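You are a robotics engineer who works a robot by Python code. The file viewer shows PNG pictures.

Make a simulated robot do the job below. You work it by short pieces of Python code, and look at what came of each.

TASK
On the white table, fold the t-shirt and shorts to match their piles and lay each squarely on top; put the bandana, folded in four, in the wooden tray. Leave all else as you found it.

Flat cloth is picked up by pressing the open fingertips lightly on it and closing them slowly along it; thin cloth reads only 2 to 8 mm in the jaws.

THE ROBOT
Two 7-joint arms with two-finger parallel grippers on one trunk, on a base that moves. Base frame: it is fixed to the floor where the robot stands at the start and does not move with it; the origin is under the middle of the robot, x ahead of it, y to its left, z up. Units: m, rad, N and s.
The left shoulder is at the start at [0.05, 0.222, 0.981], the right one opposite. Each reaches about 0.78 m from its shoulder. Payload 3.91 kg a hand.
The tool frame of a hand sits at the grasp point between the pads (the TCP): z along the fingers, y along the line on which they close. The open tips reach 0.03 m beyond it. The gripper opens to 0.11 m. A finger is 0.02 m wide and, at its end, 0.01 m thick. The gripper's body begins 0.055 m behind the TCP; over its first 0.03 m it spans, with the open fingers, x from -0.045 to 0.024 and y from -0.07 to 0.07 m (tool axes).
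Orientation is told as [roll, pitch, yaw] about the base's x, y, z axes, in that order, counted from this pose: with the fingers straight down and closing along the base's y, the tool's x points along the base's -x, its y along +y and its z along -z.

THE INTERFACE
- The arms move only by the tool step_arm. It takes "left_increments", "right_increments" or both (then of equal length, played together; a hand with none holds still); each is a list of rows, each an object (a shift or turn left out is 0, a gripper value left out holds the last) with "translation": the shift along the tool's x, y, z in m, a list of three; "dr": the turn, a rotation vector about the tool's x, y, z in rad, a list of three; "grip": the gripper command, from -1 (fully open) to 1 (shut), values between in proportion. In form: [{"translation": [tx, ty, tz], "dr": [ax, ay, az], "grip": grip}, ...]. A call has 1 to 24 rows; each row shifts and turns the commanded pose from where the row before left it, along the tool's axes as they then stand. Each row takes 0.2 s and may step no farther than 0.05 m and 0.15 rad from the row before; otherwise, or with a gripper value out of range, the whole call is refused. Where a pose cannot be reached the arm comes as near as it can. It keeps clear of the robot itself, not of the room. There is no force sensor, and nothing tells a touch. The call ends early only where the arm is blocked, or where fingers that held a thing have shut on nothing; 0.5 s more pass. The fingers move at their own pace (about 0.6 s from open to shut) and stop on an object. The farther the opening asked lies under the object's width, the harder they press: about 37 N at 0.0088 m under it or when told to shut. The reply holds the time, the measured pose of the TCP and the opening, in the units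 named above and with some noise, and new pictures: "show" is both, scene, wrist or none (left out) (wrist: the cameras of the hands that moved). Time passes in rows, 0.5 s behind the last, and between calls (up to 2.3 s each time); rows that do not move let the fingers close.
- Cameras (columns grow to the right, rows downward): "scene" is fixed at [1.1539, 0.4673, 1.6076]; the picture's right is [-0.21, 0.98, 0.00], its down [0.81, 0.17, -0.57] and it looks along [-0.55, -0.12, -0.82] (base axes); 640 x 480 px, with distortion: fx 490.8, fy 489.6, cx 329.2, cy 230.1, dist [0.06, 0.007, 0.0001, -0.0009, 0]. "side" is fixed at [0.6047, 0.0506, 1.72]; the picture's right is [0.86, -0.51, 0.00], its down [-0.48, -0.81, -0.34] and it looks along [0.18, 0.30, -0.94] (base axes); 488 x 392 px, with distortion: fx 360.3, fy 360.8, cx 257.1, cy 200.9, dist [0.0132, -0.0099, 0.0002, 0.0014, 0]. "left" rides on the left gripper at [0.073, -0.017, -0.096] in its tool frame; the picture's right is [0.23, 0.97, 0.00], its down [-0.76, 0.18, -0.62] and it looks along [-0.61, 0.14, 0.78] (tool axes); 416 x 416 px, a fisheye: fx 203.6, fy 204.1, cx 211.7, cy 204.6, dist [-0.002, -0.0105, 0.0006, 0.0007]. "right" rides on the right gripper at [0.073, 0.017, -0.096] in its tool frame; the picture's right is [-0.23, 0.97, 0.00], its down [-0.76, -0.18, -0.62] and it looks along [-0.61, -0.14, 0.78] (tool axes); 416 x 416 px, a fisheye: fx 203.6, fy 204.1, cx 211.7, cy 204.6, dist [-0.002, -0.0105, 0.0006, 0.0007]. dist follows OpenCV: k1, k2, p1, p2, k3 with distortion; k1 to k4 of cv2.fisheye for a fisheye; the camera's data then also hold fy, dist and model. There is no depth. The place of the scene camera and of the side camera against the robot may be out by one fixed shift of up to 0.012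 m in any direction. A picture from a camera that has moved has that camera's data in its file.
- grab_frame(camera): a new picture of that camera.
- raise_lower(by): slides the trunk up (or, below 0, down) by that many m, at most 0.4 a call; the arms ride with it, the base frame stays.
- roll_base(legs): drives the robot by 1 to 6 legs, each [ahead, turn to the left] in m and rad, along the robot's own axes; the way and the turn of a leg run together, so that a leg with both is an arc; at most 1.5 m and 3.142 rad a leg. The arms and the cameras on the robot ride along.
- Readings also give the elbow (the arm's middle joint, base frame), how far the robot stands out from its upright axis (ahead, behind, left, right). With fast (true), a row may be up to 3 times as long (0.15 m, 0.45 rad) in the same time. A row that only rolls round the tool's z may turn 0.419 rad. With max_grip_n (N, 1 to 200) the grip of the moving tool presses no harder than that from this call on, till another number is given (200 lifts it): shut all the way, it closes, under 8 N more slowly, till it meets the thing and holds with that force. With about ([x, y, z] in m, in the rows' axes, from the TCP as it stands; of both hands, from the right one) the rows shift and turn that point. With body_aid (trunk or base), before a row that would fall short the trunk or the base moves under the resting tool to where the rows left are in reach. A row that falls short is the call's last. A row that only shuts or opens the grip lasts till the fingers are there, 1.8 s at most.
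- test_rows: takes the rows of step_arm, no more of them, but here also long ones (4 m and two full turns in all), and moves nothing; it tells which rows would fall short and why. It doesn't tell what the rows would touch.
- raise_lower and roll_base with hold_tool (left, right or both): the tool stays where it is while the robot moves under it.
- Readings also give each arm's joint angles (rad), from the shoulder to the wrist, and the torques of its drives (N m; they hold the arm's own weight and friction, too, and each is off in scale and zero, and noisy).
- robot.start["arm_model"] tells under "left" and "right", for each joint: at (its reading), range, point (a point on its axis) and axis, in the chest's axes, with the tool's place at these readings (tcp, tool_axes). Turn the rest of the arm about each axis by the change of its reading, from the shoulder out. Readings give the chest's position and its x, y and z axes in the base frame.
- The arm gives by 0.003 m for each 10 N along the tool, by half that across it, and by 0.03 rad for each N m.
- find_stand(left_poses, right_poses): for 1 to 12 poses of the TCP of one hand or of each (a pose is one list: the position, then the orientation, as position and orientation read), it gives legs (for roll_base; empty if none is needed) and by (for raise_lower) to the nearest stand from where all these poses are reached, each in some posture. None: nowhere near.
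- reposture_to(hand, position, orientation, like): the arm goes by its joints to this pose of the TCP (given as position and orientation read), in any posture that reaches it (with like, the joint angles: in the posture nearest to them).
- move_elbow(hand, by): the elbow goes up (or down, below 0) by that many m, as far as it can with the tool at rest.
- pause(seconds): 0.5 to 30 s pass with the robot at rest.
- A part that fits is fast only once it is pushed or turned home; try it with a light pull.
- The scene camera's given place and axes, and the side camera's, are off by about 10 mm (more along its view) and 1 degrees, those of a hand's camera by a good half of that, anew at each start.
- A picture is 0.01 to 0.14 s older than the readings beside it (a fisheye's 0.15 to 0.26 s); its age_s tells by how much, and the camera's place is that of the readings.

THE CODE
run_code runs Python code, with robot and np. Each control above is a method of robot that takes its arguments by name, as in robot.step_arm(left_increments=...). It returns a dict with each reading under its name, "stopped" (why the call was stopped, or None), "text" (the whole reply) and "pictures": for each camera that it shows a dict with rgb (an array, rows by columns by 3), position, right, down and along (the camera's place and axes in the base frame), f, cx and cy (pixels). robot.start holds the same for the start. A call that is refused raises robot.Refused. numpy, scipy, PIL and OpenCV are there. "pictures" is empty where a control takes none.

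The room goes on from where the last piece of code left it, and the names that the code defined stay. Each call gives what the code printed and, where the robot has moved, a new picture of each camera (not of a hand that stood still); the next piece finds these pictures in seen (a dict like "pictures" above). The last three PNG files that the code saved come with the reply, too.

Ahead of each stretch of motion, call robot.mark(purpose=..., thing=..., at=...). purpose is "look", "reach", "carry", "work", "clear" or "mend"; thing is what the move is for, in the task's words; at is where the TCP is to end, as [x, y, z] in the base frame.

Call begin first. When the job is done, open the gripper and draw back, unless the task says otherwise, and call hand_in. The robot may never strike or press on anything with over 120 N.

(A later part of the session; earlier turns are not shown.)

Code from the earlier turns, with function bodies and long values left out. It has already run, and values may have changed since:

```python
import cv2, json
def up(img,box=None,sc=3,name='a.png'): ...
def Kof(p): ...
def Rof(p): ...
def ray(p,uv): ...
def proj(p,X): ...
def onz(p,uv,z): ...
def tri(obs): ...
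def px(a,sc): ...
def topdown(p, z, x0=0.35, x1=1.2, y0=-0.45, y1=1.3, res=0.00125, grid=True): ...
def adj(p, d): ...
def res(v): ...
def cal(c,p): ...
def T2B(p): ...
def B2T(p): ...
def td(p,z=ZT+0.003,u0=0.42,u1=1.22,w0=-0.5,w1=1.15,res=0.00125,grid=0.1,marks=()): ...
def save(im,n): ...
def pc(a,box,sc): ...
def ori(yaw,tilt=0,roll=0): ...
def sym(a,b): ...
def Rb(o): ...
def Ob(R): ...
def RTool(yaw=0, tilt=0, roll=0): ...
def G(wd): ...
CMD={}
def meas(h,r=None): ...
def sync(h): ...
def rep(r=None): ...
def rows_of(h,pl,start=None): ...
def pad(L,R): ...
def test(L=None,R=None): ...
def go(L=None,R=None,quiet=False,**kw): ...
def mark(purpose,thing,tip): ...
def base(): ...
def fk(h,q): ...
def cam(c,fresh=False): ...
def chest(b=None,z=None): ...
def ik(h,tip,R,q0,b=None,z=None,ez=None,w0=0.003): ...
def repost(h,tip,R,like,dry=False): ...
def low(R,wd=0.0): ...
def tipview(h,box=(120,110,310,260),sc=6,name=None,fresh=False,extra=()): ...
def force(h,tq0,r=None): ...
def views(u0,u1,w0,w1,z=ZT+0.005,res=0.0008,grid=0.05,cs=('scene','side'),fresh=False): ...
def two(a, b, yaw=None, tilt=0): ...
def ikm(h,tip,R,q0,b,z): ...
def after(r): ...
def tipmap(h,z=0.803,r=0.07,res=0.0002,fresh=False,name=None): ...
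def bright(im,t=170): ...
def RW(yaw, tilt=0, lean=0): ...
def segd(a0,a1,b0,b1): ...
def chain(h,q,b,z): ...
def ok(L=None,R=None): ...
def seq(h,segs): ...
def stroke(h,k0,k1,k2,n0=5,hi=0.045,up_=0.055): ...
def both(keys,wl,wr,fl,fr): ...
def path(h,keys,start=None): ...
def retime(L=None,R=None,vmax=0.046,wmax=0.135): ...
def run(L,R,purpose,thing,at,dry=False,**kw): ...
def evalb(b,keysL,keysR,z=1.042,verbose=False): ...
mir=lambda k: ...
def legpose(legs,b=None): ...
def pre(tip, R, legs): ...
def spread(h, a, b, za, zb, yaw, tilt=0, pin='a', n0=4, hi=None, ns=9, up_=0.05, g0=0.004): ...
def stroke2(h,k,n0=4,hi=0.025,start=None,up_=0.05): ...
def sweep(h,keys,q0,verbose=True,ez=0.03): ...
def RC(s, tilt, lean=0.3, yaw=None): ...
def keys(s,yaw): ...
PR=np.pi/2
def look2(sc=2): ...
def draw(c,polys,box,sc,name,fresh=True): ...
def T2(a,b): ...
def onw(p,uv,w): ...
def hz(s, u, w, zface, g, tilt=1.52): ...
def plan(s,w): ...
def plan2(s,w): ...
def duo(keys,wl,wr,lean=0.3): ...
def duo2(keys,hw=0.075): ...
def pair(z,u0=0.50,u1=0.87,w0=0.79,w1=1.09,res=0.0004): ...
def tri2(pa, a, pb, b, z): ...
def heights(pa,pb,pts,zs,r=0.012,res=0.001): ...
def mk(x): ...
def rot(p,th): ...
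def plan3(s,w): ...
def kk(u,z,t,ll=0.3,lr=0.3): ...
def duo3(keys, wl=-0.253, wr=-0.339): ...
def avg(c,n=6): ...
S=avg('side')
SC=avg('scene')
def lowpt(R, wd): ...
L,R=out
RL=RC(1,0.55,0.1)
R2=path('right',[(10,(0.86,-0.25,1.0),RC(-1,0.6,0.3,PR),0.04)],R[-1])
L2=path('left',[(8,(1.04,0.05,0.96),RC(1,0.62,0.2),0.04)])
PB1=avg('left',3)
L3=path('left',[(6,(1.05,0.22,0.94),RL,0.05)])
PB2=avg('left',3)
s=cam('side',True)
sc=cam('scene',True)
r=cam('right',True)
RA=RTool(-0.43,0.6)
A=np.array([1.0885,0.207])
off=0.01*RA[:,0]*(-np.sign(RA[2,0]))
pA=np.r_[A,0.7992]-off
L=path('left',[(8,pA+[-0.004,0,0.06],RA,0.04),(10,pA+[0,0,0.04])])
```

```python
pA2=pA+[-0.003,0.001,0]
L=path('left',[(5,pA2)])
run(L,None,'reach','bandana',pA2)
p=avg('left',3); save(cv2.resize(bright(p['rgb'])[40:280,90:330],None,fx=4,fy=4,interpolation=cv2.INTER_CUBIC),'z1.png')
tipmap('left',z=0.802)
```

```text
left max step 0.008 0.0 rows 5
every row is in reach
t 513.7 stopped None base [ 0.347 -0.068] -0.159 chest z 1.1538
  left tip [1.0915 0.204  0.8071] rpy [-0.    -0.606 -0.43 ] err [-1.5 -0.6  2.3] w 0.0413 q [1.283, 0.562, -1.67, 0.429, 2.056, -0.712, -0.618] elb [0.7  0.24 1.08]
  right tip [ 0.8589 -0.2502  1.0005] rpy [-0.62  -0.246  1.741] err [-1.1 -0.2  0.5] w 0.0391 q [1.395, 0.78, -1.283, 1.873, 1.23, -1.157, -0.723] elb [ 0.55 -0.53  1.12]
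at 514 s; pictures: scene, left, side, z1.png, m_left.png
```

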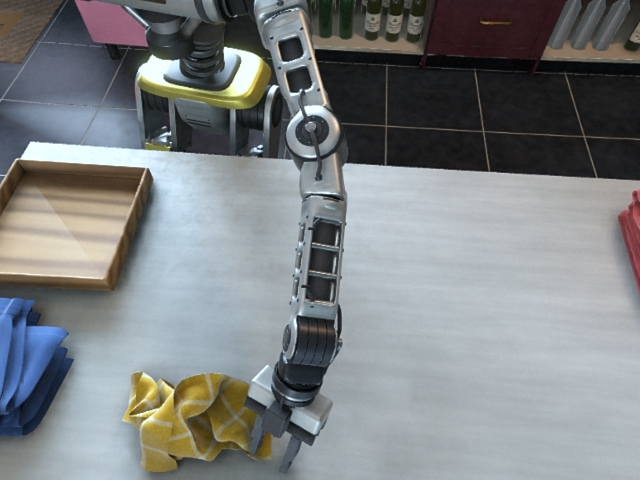

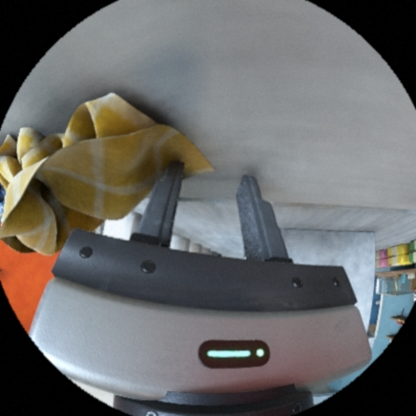

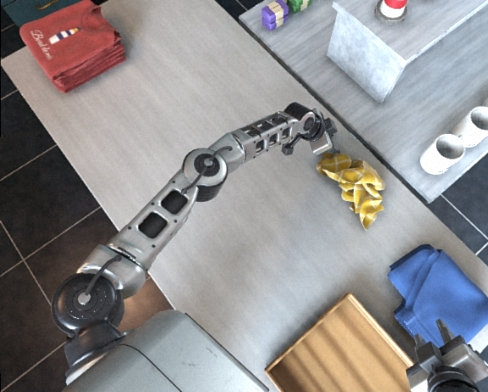

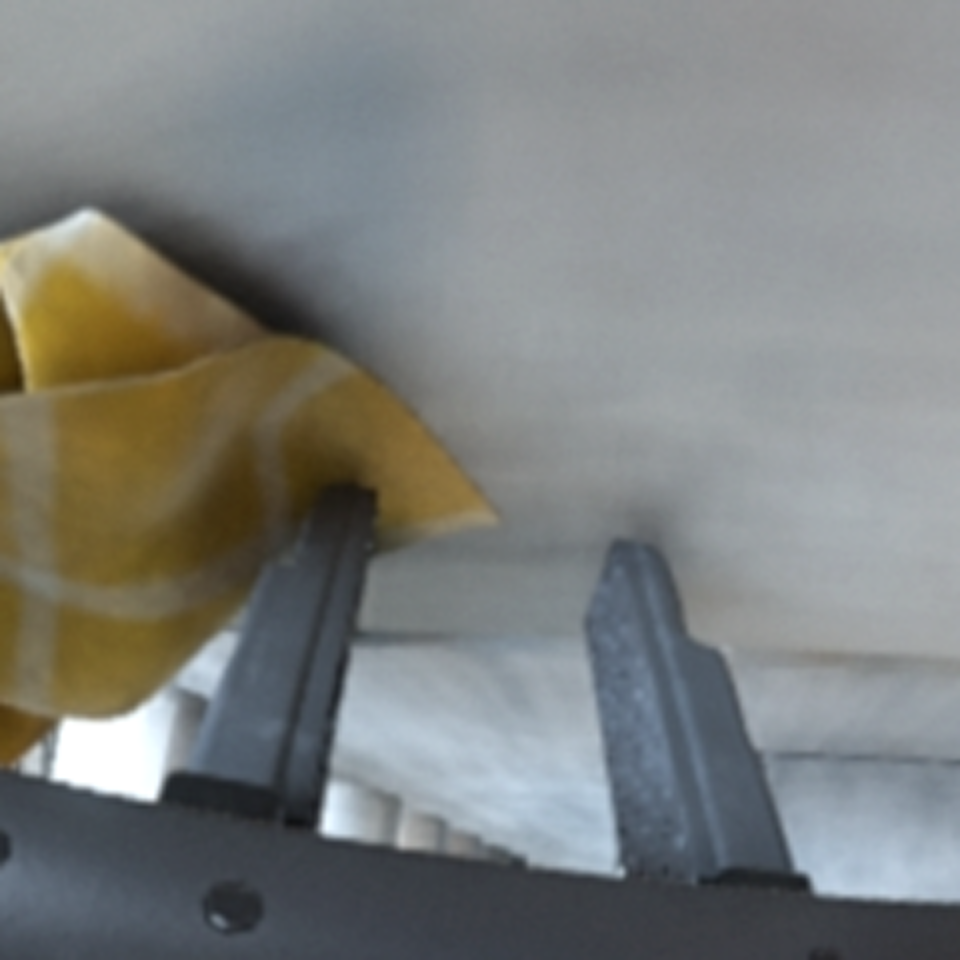

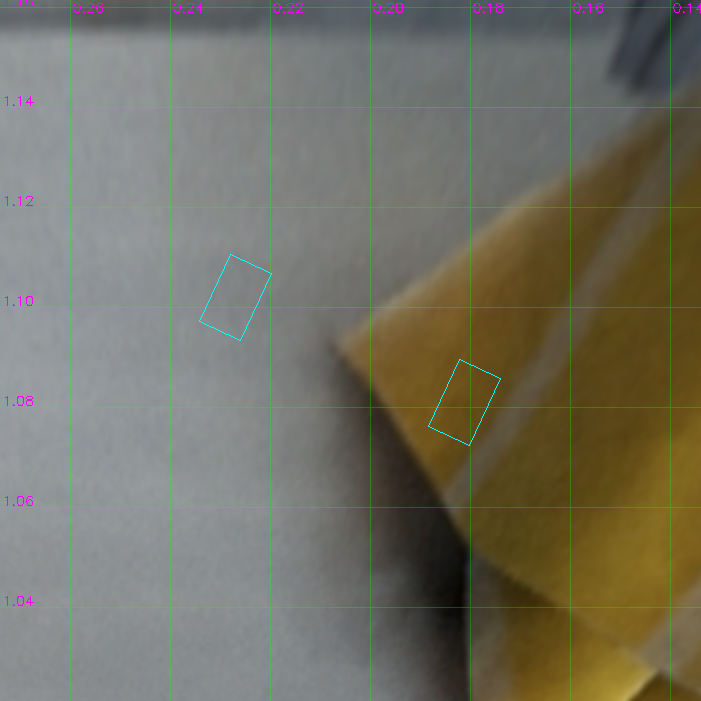

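```python
y=RA[:,1]
pc_=pA2-y*0.0195
L=seq('left',[[(7,pc_,RA,0.0)],[(2,None)],[(4,pc_+[-0.012,0.005,0.045])]])
run(L,None,'reach','bandana',pc_)
p=avg('left',3); save(cv2.resize(bright(p['rgb'])[40:280,90:330],None,fx=4,fy=4,interpolation=cv2.INTER_CUBIC),'z1.png')
```

```text
left max step 0.012 0.0 rows 13
every row is in reach
t 517.0 stopped None base [ 0.347 -0.068] -0.159 chest z 1.1544
  left tip [1.0718 0.1915 0.851 ] rpy [ 0.004 -0.602 -0.43 ] err [-1.1 -0.3  1.1] w 0.0 q [1.464, 0.752, -1.874, 0.867, 1.918, -0.646, -0.272] elb [0.69 0.29 1.12]
  right tip [ 0.859  -0.2501  1.0004] rpy [-0.62  -0.246  1.741] err [-1.  -0.1  0.4] w 0.0391 q [1.395, 0.78, -1.283, 1.873, 1.229, -1.157, -0.723] elb [ 0.55 -0.53  1.12]
at 517 s; pictures: scene, left, side, z1.png
```

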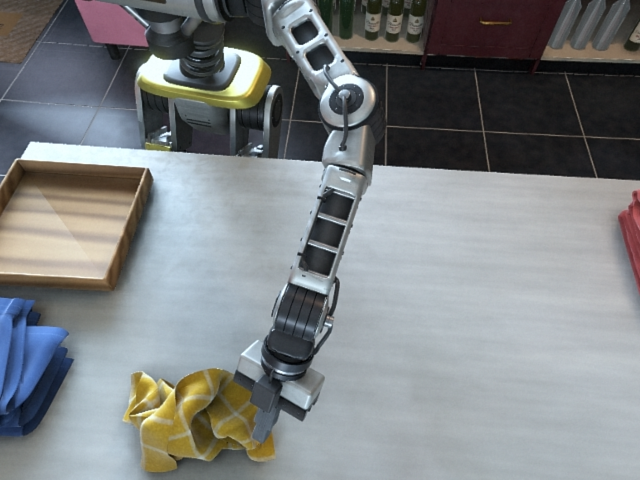

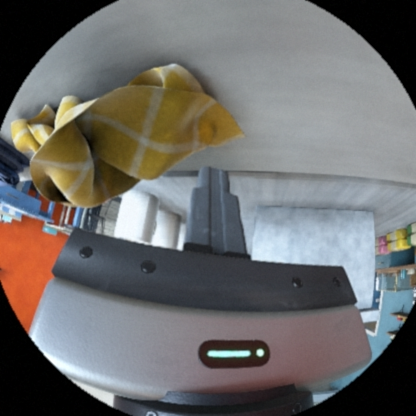

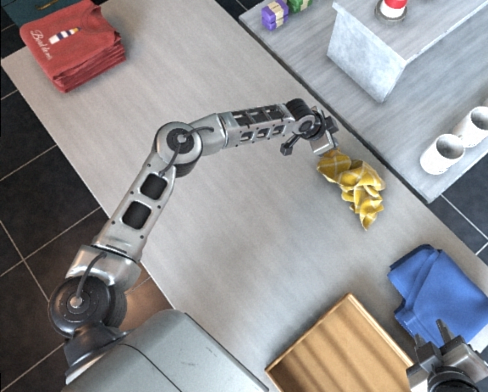

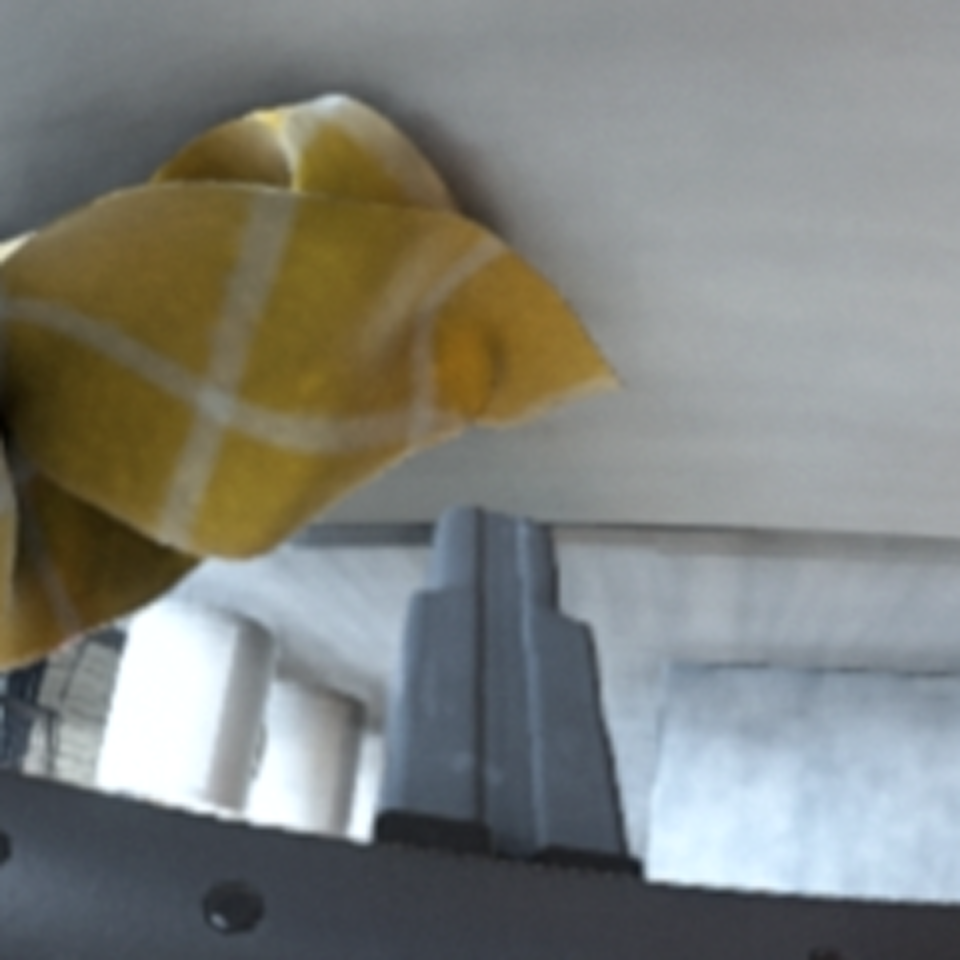

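```python
PL=avg('left',4); SC=avg('scene',4)
save(np.hstack([bright(td(p,z=0.802,u0=0.99,u1=1.14,w0=0.10,w1=0.25,res=0.0002,grid=0.02)) for p in (PL,SC)]),'pair.png')
print(B2T(PL['position']))
```

```text
[0.94443    0.2298977  0.91440576]
at 517 s; pictures: pair.png
```

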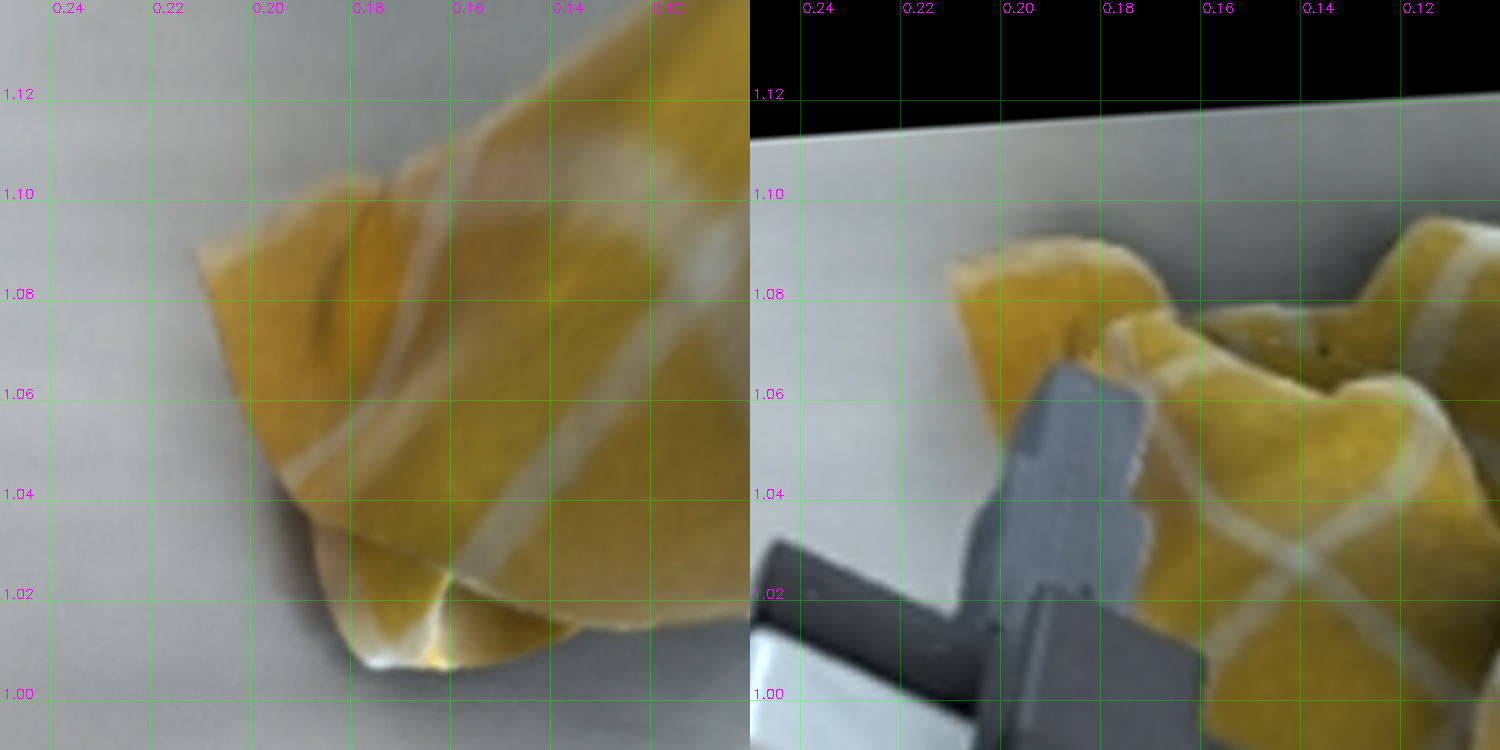

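```python
A=np.array([1.088,0.211]); dg=np.array([np.sin(0.5),np.cos(0.5)])
def fing(a,b,za,zb,tilt):
    p,R_,g=two(np.r_[a,za],np.r_[b,zb],-0.5,tilt); off=0.009*R_[:,0]*(-np.sign(R_[2,0])); return p-off+[0.0012,0,0],R_,g
inn=A-dg*0.043; outr=A-dg*0.008
k0=fing(inn,outr,0.7994,0.7986,0.6); k1=fing(inn+dg*0.003,inn+dg*0.013,0.7992,0.7988,0.6)
print(k0[0],k0[2],k1[0],k1[2])
L=seq('left',[[(4,k0[0]+[0,0,0.022],k0[1],k0[2]),(7,k0[0])],[(1,None)]])
run(L,None,'mend','bandana',k0[0])
p=avg('left',2); im0=cv2.resize(bright(p['rgb'])[100:220,150:270],None,fx=6,fy=6,interpolation=cv2.INTER_CUBIC)
L=seq('left',[[(7,k1[0],k1[1],0.0)],[(1,None)]])
run(L,None,'mend','bandana',k1[0])
p=avg('left',2); save(np.hstack([im0,cv2.resize(bright(p['rgb'])[100:220,150:270],None,fx=6,fy=6,interpolation=cv2.INTER_CUBIC)]),'z1.png')
```

```text
[1.08354902 0.18516237 0.80408046] 0.025009141663285654 [1.07903618 0.17690167 0.80407772] 7.996802557452484e-06
left max step 0.008 0.018 rows 8
every row is in reach
t 518.9 stopped None base [ 0.347 -0.068] -0.159 chest z 1.1545
  left tip [1.0833 0.1854 0.8077] rpy [-0.023 -0.607 -0.482] err [-0.3  0.3  3.6] w 0.0248 q [1.29, 0.592, -1.682, 0.517, 2.075, -0.712, -0.637] elb [0.7  0.25 1.08]
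  right tip [ 0.8587 -0.2501  1.0006] rpy [-0.62  -0.246  1.741] err [-1.3 -0.1  0.6] w 0.0391 q [1.395, 0.78, -1.283, 1.873, 1.229, -1.157, -0.723] elb [ 0.55 -0.53  1.12]
left max step 0.001 0.002 rows 8
every row is in reach
t 520.6 stopped None base [ 0.347 -0.068] -0.159 chest z 1.1544
  left tip [1.0786 0.1769 0.8068] rpy [-0.047 -0.602 -0.474] err [-0.4 -0.   2.7] w 0.002 q [1.292, 0.606, -1.686, 0.564, 2.065, -0.71, -0.6] elb [0.7  0.25 1.08]
  right tip [ 0.8589 -0.2502  1.0005] rpy [-0.62  -0.246  1.741] err [-1.1 -0.2  0.5] w 0.0391 q [1.395, 0.78, -1.283, 1.873, 1.229, -1.157, -0.723] elb [ 0.55 -0.53  1.12]
at 521 s; pictures: scene, left, side, z1.png
```

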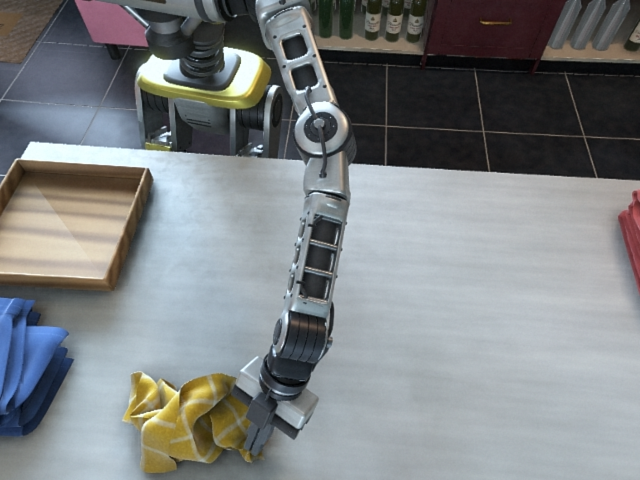

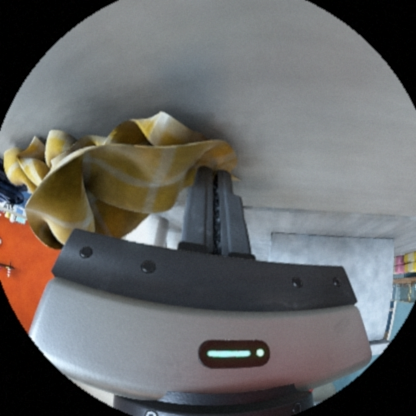

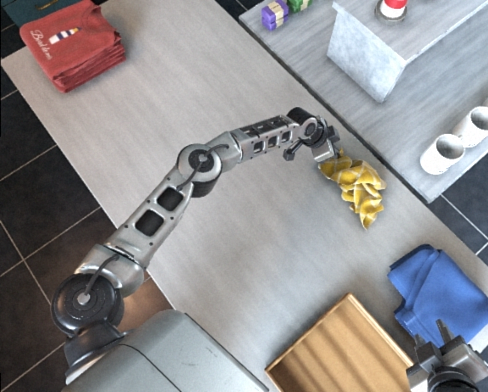

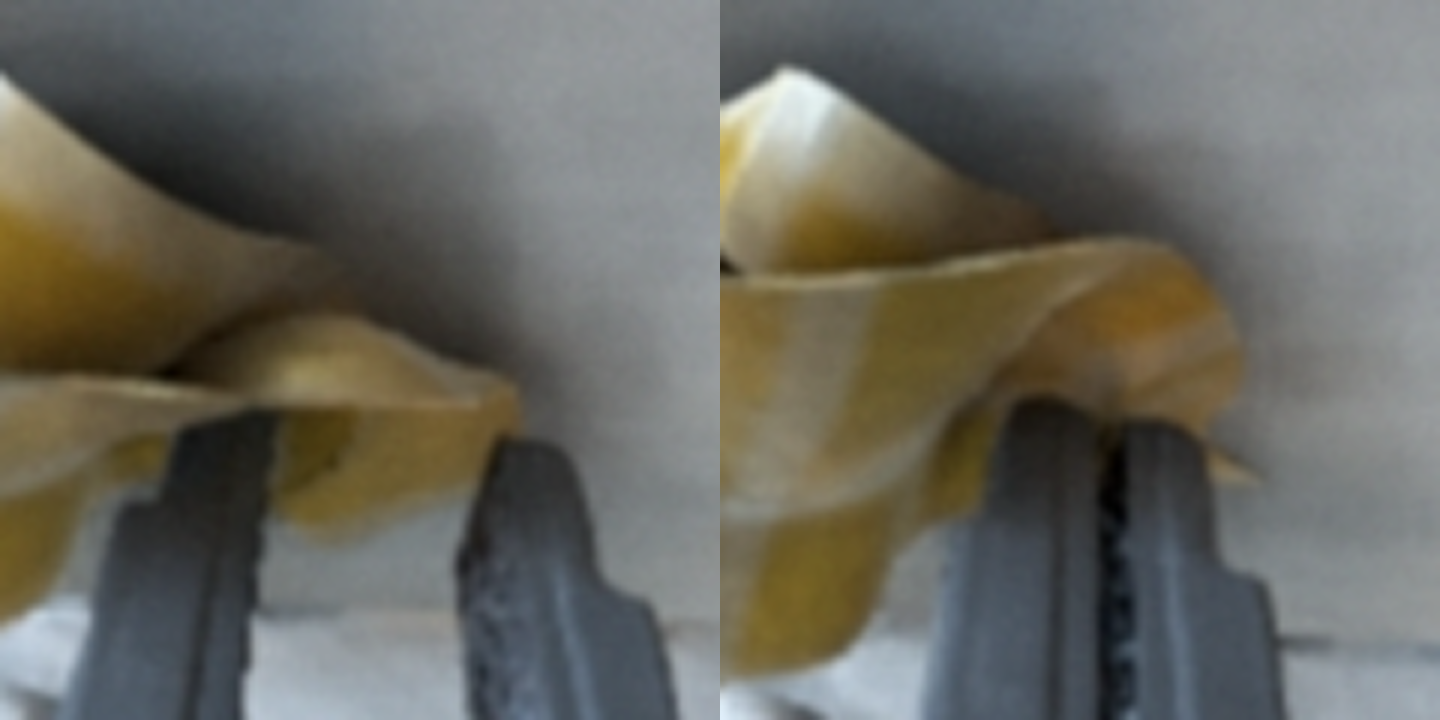

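```python
p0=CMD['left'][0]
for tl,yw,ln in((0.9,np.pi/2,-0.3),(1.0,np.pi/2,0.0),(1.1,1.0,-0.3),(0.8,1.2,-0.4)):
    Rh=RC(1,tl,ln,yw)
    L=path('left',[(3,p0+[-0.006,0,0.04]),(10,(0.97,0.16,1.08),RTool(0.3,0.7)),(21,(0.83,0.17,1.38),Rh)])
    print(tl,yw,ln,run(L,None,'work','bandana',L[-1][0],dry=True))
```

```text
left max step 0.043 0.128 rows 21
every row is in reach
0.9 1.5707963267948966 -0.3 True
left max step 0.043 0.128 rows 21
every row is in reach
1.0 1.5707963267948966 0.0 True
left max step 0.043 0.116 rows 21
every row is in reach
1.1 1.0 -0.3 True
left max step 0.043 0.116 rows 21
every row is in reach
0.8 1.2 -0.4 True
at 521 s; pictures: scene, side
```

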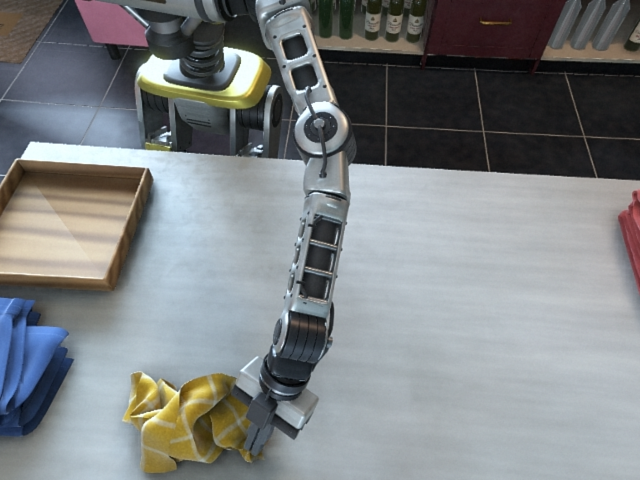

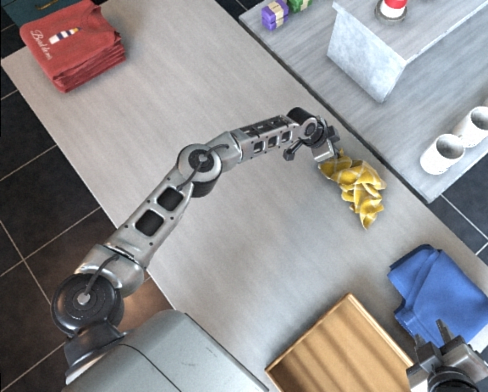

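```python
Rh=RC(1,0.9,-0.3,np.pi/2)
L=path('left',[(3,p0+[-0.006,0,0.04]),(11,(0.97,0.16,1.08),RTool(0.3,0.7)),(23,(0.83,0.17,1.38),Rh)])
run(L,None,'work','bandana',L[-1][0])
r=cam('right',True); save(cv2.resize(bright(r['rgb']),None,fx=2.2,fy=2.2,interpolation=cv2.INTER_CUBIC),'z1.png')
```

```text
left max step 0.037 0.118 rows 23
every row is in reach
t 525.8 stopped None base [ 0.347 -0.068] -0.159 chest z 1.153
  left tip [0.8281 0.17   1.3817] rpy [-0.92  -0.178  1.809] err [-1.9 -0.   1.7] w 0.002 q [2.745, 0.791, -1.819, 1.641, 1.494, -1.84, 2.47] elb [0.55 0.32 1.36]
  right tip [ 0.8592 -0.25    1.0002] rpy [-0.62  -0.246  1.741] err [-0.8 -0.   0.2] w 0.0391 q [1.396, 0.778, -1.281, 1.873, 1.232, -1.159, -0.724] elb [ 0.55 -0.53  1.12]
at 526 s; pictures: scene, left, side, z1.png
```

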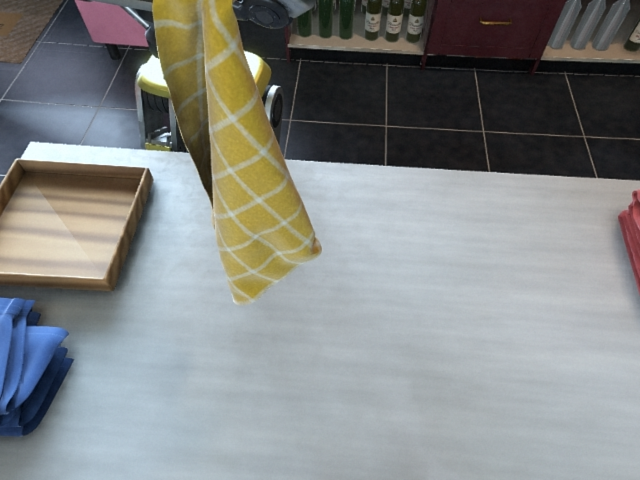

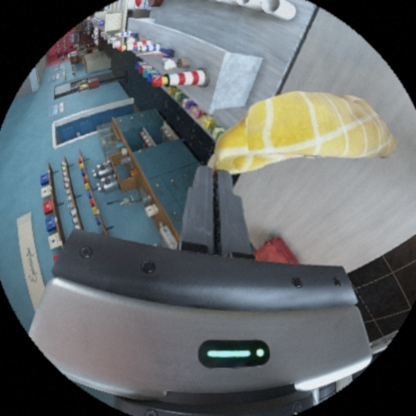

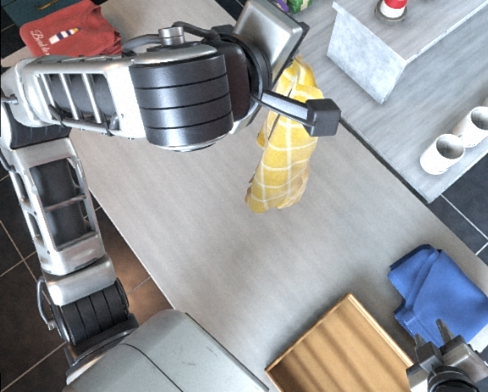

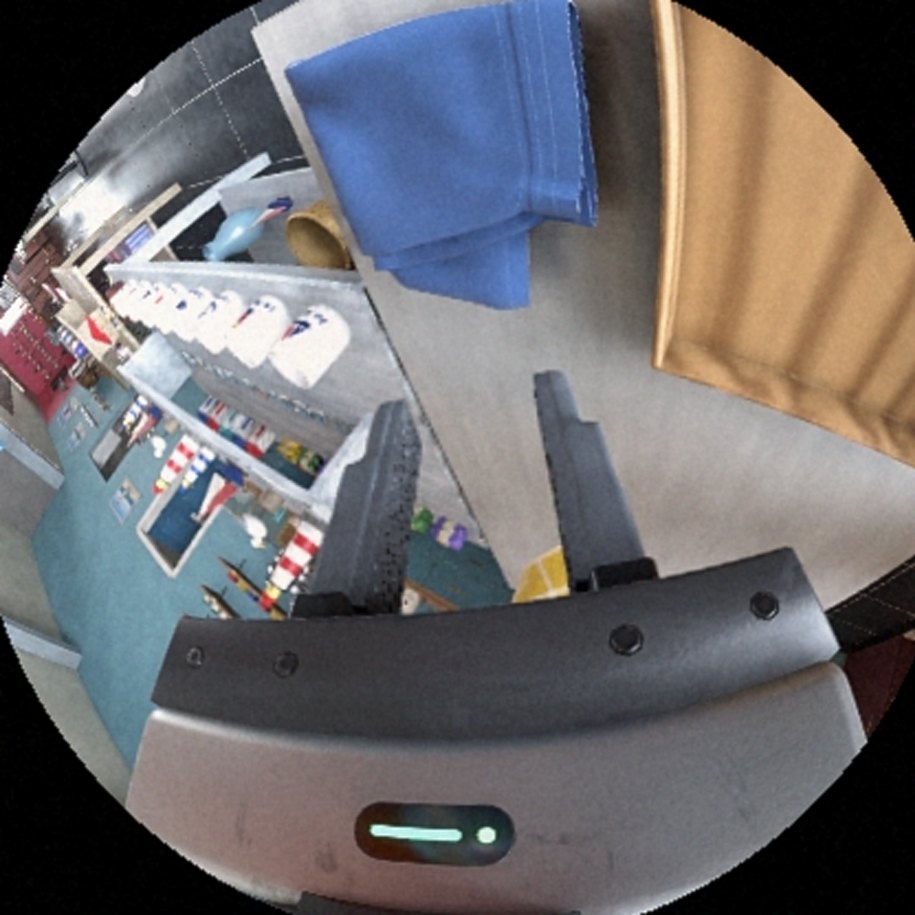

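```python
SC=cam('scene',True); S=cam('side',True); PL=cam('left',True)
def crop(p,x0,y0,x1,y1,sc,step=20):
    im=cv2.resize(bright(p['rgb'])[y0:y1,x0:x1],None,fx=sc,fy=sc,interpolation=cv2.INTER_CUBIC).copy()
    for x in range((x0//step+1)*step,x1,step):
        X=int((x-x0+0.5)*sc); cv2.line(im,(X,0),(X,8),(255,0,255),1); cv2.putText(im,str(x),(X-12,20),0,0.4,(255,0,255),1)
    for y in range((y0//step+1)*step,y1,step):
        Y=int((y-y0+0.5)*sc); cv2.line(im,(0,Y),(8,Y),(255,0,255),1); cv2.putText(im,str(y),(10,Y+4),0,0.4,(255,0,255),1)
    return im
save(crop(SC,130,0,350,320,3.5),'z1.png'); save(crop(S,220,40,350,230,5.5),'z2.png'); save(crop(PL,195,70,410,190,5.5),'z3.png')
```

```text
at 529 s; pictures: z1.png, z2.png, z3.png
```

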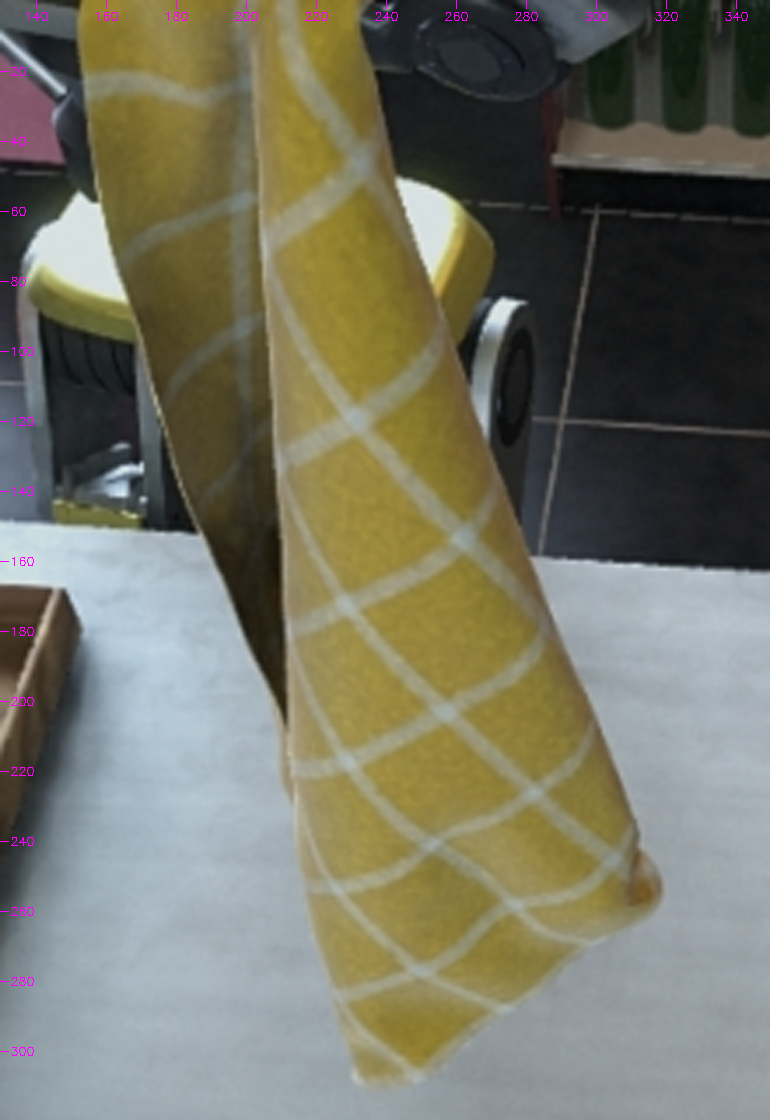

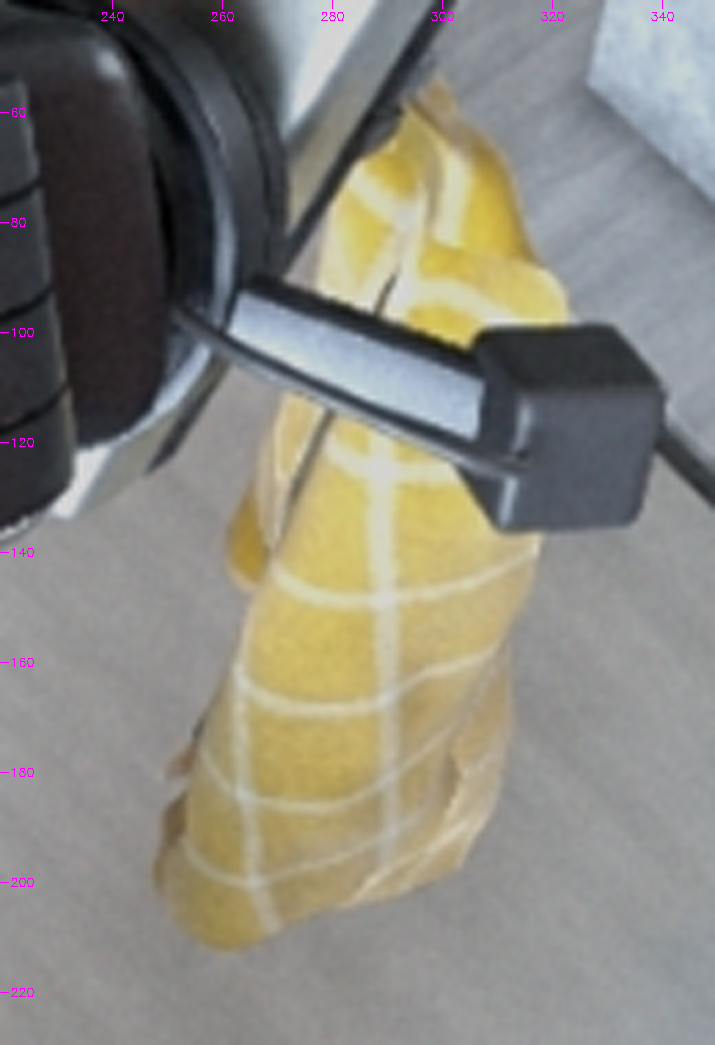

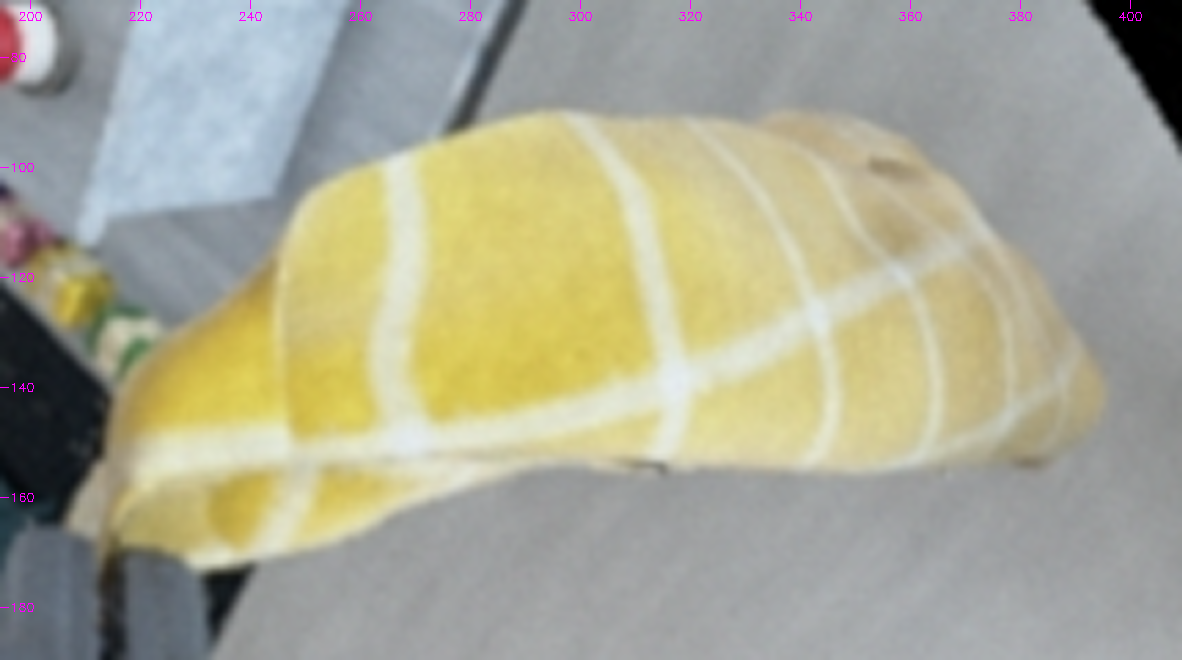

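```python
def t3(*ab):
    X,e=tri([(p,np.array(uv,float)) for p,uv in ab]); return B2T(X).round(3),round(e,4)
sc_pts=[(154,25),(164,74),(177,114),(187,142),(212,228),(232,308),(318,255)]
sd_pts=[(318,141),(311,157),(304,169),(298,190),(284,203),(262,143),(250,180),(249,198)]
for a in sc_pts:
    res=[(t3((SC,a),(S,b)),b) for b in sd_pts]; res.sort(key=lambda r:r[0][1]); print(a,res[:3])
print(t3((S,(289,124)),(PL,(317,139))),t3((S,(289,148)),(PL,(343,127))),t3((S,(289,166)),(PL,(358,119))),t3((S,(264,185)),(PL,(377,146))),t3((S,(265,200)),(PL,(388,138))))
```

```text
(154, 25) [((array([0.73 , 0.059, 1.272]), np.float64(0.003)), (284, 203)), ((array([0.771, 0.075, 1.298]), np.float64(0.006)), (304, 169)), ((array([0.801, 0.088, 1.318]), np.float64(0.0069)), (318, 141))]
(164, 74) [((array([0.79 , 0.082, 1.254]), np.float64(0.0018)), (304, 169)), ((array([0.747, 0.066, 1.221]), np.float64(0.002)), (284, 203)), ((array([0.805, 0.088, 1.266]), np.float64(0.003)), (311, 157))]
(177, 114) [((array([0.807, 0.091, 1.214]), np.float64(0.0005)), (304, 169)), ((array([0.822, 0.097, 1.228]), np.float64(0.0019)), (311, 157)), ((array([0.84 , 0.105, 1.244]), np.float64(0.0021)), (318, 141))]
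(187, 142) [((array([0.82 , 0.099, 1.183]), np.float64(0.0001)), (304, 169)), ((array([0.835, 0.105, 1.199]), np.float64(0.0016)), (311, 157)), ((array([0.854, 0.113, 1.218]), np.float64(0.0018)), (318, 141))]
(212, 228) [((array([0.901, 0.137, 1.128]), np.float64(0.0022)), (318, 141)), ((array([0.839, 0.108, 1.037]), np.float64(0.0024)), (298, 190)), ((array([0.882, 0.129, 1.1  ]), np.float64(0.0026)), (311, 157))]
(232, 308) [((array([0.953, 0.162, 1.03 ]), np.float64(0.0081)), (318, 141)), ((array([0.934, 0.153, 0.99 ]), np.float64(0.0091)), (311, 157)), ((array([0.891, 0.132, 0.899]), np.float64(0.0097)), (298, 190))]
(318, 255) [((array([0.859, 0.253, 1.01 ]), np.float64(0.0036)), (262, 143)), ((array([0.804, 0.241, 0.916]), np.float64(0.0114)), (250, 180)), ((array([0.78 , 0.229, 0.87 ]), np.float64(0.0211)), (249, 198))]
(array([0.809, 0.138, 1.285]), np.float64(0.0016)) (array([0.809, 0.13 , 1.225]), np.float64(0.0008)) (array([0.809, 0.121, 1.172]), np.float64(0.0003)) (array([0.769, 0.14 , 1.12 ]), np.float64(0.0021)) (array([0.763, 0.126, 1.076]), np.float64(0.0003))
at 529 s; pictures: none, as the robot has not moved
```

```python
print(t3((SC,(212,228)),(S,(284,203))))
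RB=RC(-1,0.3,1.2,PR)
R=path('right',[(10,(0.815,-0.02,1.02),RB,0.05)])
if run(None,R,'reach','bandana',(0.82,0.1,1.0),dry=True):
    run(None,R,'reach','bandana',(0.82,0.1,1.0))
    PRr=cam('right',True); save(crop(PRr,60,0,360,300,3.3),'z1.png'); print(B2T(PRr['position']))
```

```text
(array([0.813, 0.105, 1.004]), np.float64(0.0109))
right max step 0.022 0.095 rows 10
every row is in reach
right max step 0.022 0.095 rows 10
every row is in reach
t 531.7 stopped None base [ 0.347 -0.068] -0.159 chest z 1.1532
  left tip [0.8283 0.17   1.3812] rpy [-0.92  -0.182  1.807] err [-1.7 -0.   1.2] w 0.002 q [2.744, 0.792, -1.819, 1.642, 1.494, -1.84, 2.468] elb [0.56 0.32 1.36]
  right tip [ 0.8144 -0.0199  1.0204] rpy [-0.702 -1.098  2.214] err [-0.6  0.1  0.4] w 0.0511 q [1.07, 0.37, -1.07, 1.593, 1.843, -0.857, -1.093] elb [ 0.6  -0.43  1.02]
[ 0.80503028 -0.16067518  0.98849604]
at 532 s; pictures: scene, right, side, z1.png
```

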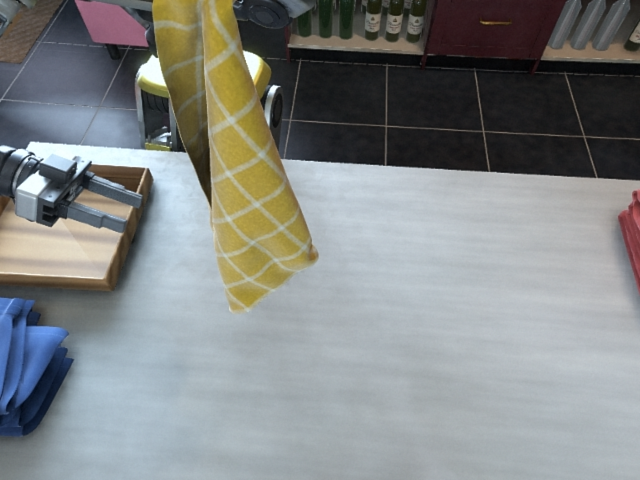

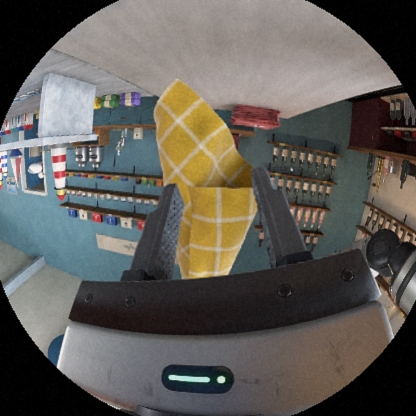

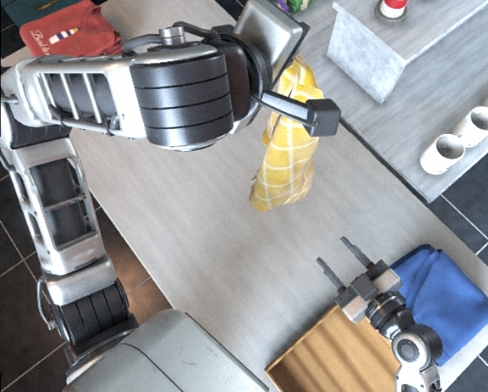

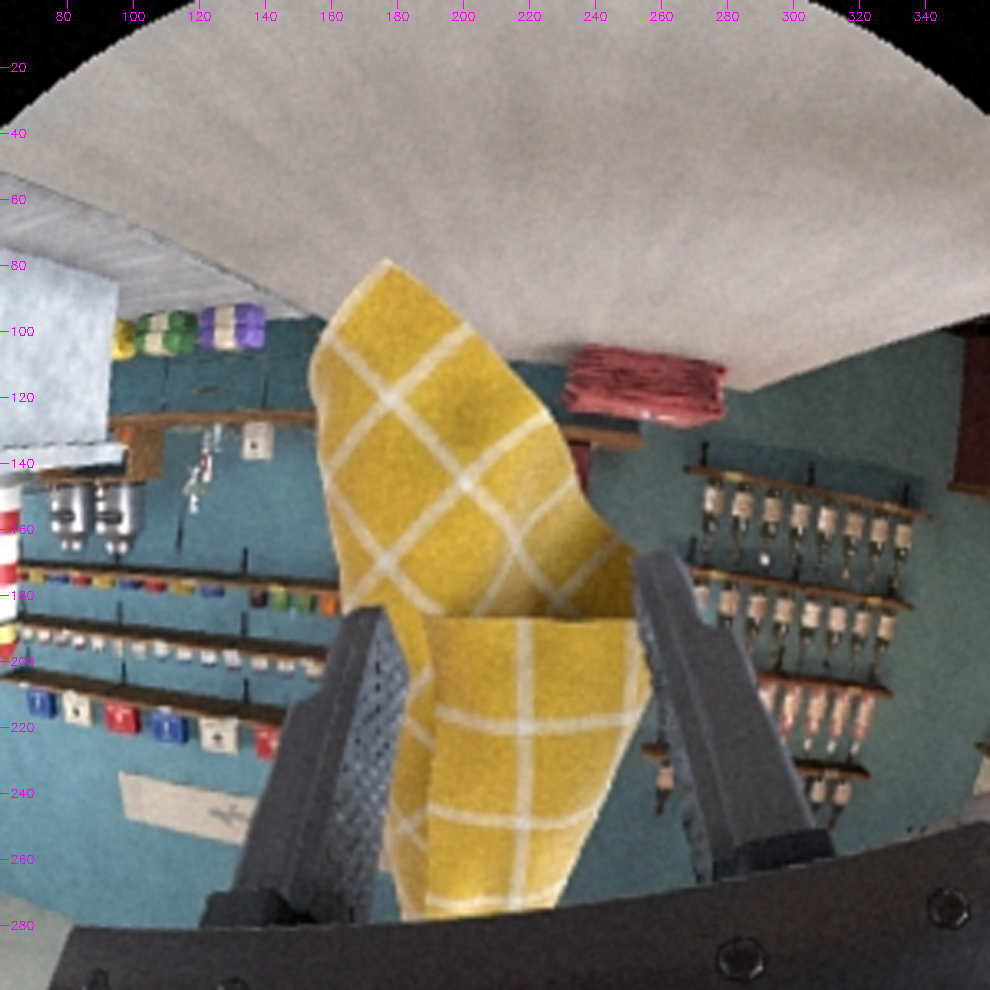

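```python
SC=cam('scene',True); S=cam('side',True); PRr=cam('right',True)
save(np.hstack([crop(PRr,140,60,280,280,4.5),crop(S,230,110,330,220,9)]),'z1.png'); save(crop(SC,150,100,340,320,4),'z2.png')
```

```text
at 532 s; pictures: z1.png, z2.png
```

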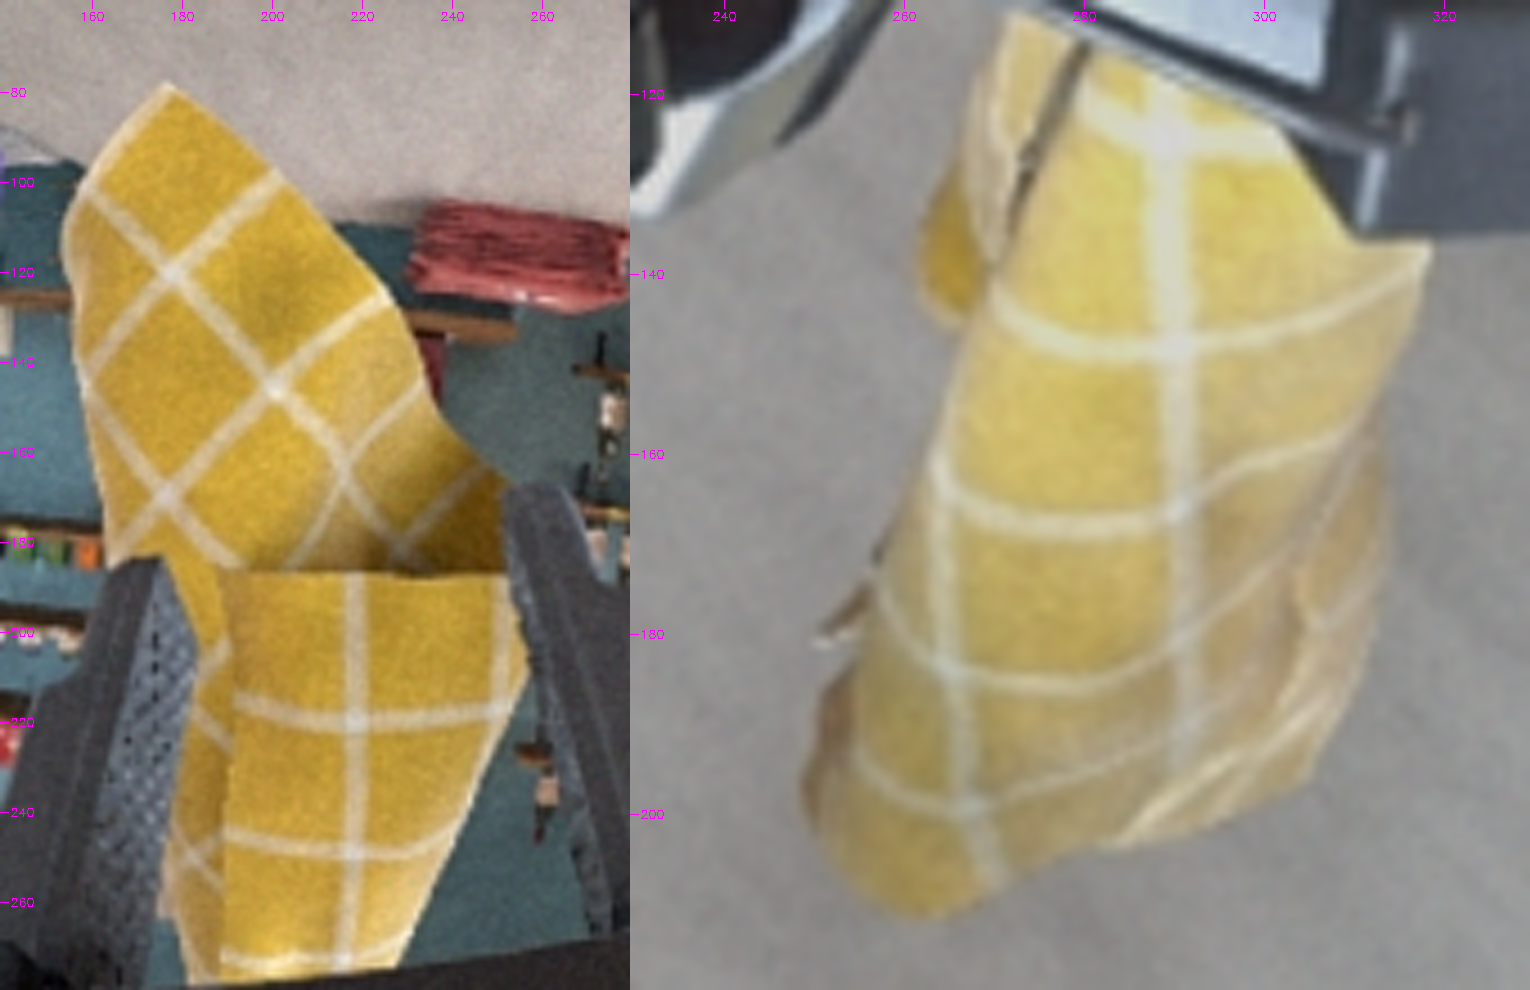

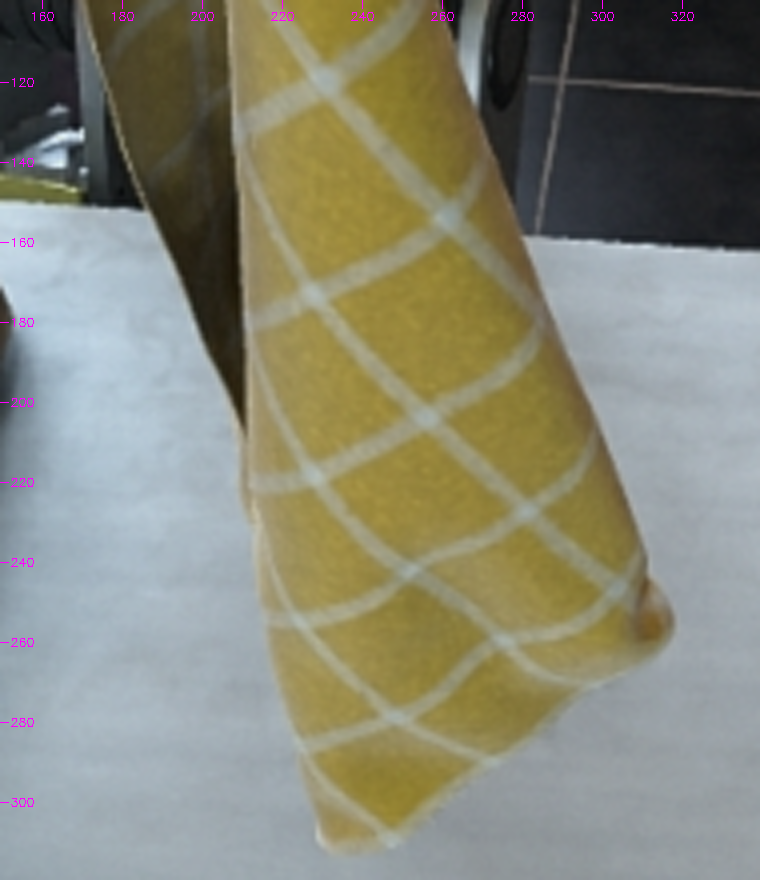

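```python
print('B',t3((PRr,(188.5,186.5)),(SC,(212,231))),t3((PRr,(188.5,186.5)),(S,(302,188))),t3((PRr,(188.5,186.5)),(S,(303,180))))
print('b1',t3((PRr,(218.5,187)),(S,(290,197))),'b2',t3((PRr,(251,187)),(S,(270,208))))
print('x(1,7)',t3((PRr,(218.5,220)),(S,(291,190))),'x(2,7)',t3((PRr,(251,217)),(S,(267,199))))
print('x(1,6)',t3((PRr,(218,249)),(S,(291,180))),'x(1,5)',t3((PRr,(216,274)),(S,(290,166))))
print('C',t3((PRr,(177,78)),(SC,(232,312))),t3((PRr,(177,78)),(S,(283,203))))
print('C1',t3((PRr,(178,120)),(S,(300,197))),t3((PRr,(159,101)),(SC,(230,308))))
for uv in((188.5,186.5),(192,215),(189,244)):
    for w in(0.09,0.11,0.13): print(uv,w,onw(PRr,np.array(uv),w))
```

```text
B (array([0.858, 0.113, 1.057]), np.float64(0.0005)) (array([0.849, 0.104, 1.052]), np.float64(0.007)) (array([0.856, 0.115, 1.057]), np.float64(0.0024))
b1 (array([0.814, 0.106, 1.051]), np.float64(0.002)) b2 (array([0.769, 0.115, 1.048]), np.float64(0.0019))
x(1,7) (array([0.809, 0.105, 1.098]), np.float64(0.0016)) x(2,7) (array([0.763, 0.121, 1.094]), np.float64(0.0003))
x(1,6) (array([0.805, 0.107, 1.146]), np.float64(0.0014)) x(1,5) (array([0.802, 0.113, 1.198]), np.float64(0.0022))
C (array([0.897, 0.127, 0.898]), np.float64(0.0056)) (array([0.865, 0.135, 0.894]), np.float64(0.0278))
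C1 (array([0.867, 0.109, 0.963]), np.float64(0.0111)) (array([0.915, 0.129, 0.936]), np.float64(0.0011))
(188.5, 186.5) 0.09 [0.8534 0.09   1.0513]
(188.5, 186.5) 0.11 [0.8572 0.11   1.0563]
(188.5, 186.5) 0.13 [0.8611 0.13   1.0614]
(192, 215) 0.09 [0.8463 0.09   1.0898]
(192, 215) 0.11 [0.8496 0.11   1.0979]
(192, 215) 0.13 [0.8529 0.13   1.1059]
(189, 244) 0.09 [0.8482 0.09   1.1348]
(189, 244) 0.11 [0.8516 0.11   1.1464]
(189, 244) 0.13 [0.8551 0.13   1.1581]
at 532 s; pictures: none, as the robot has not moved
```

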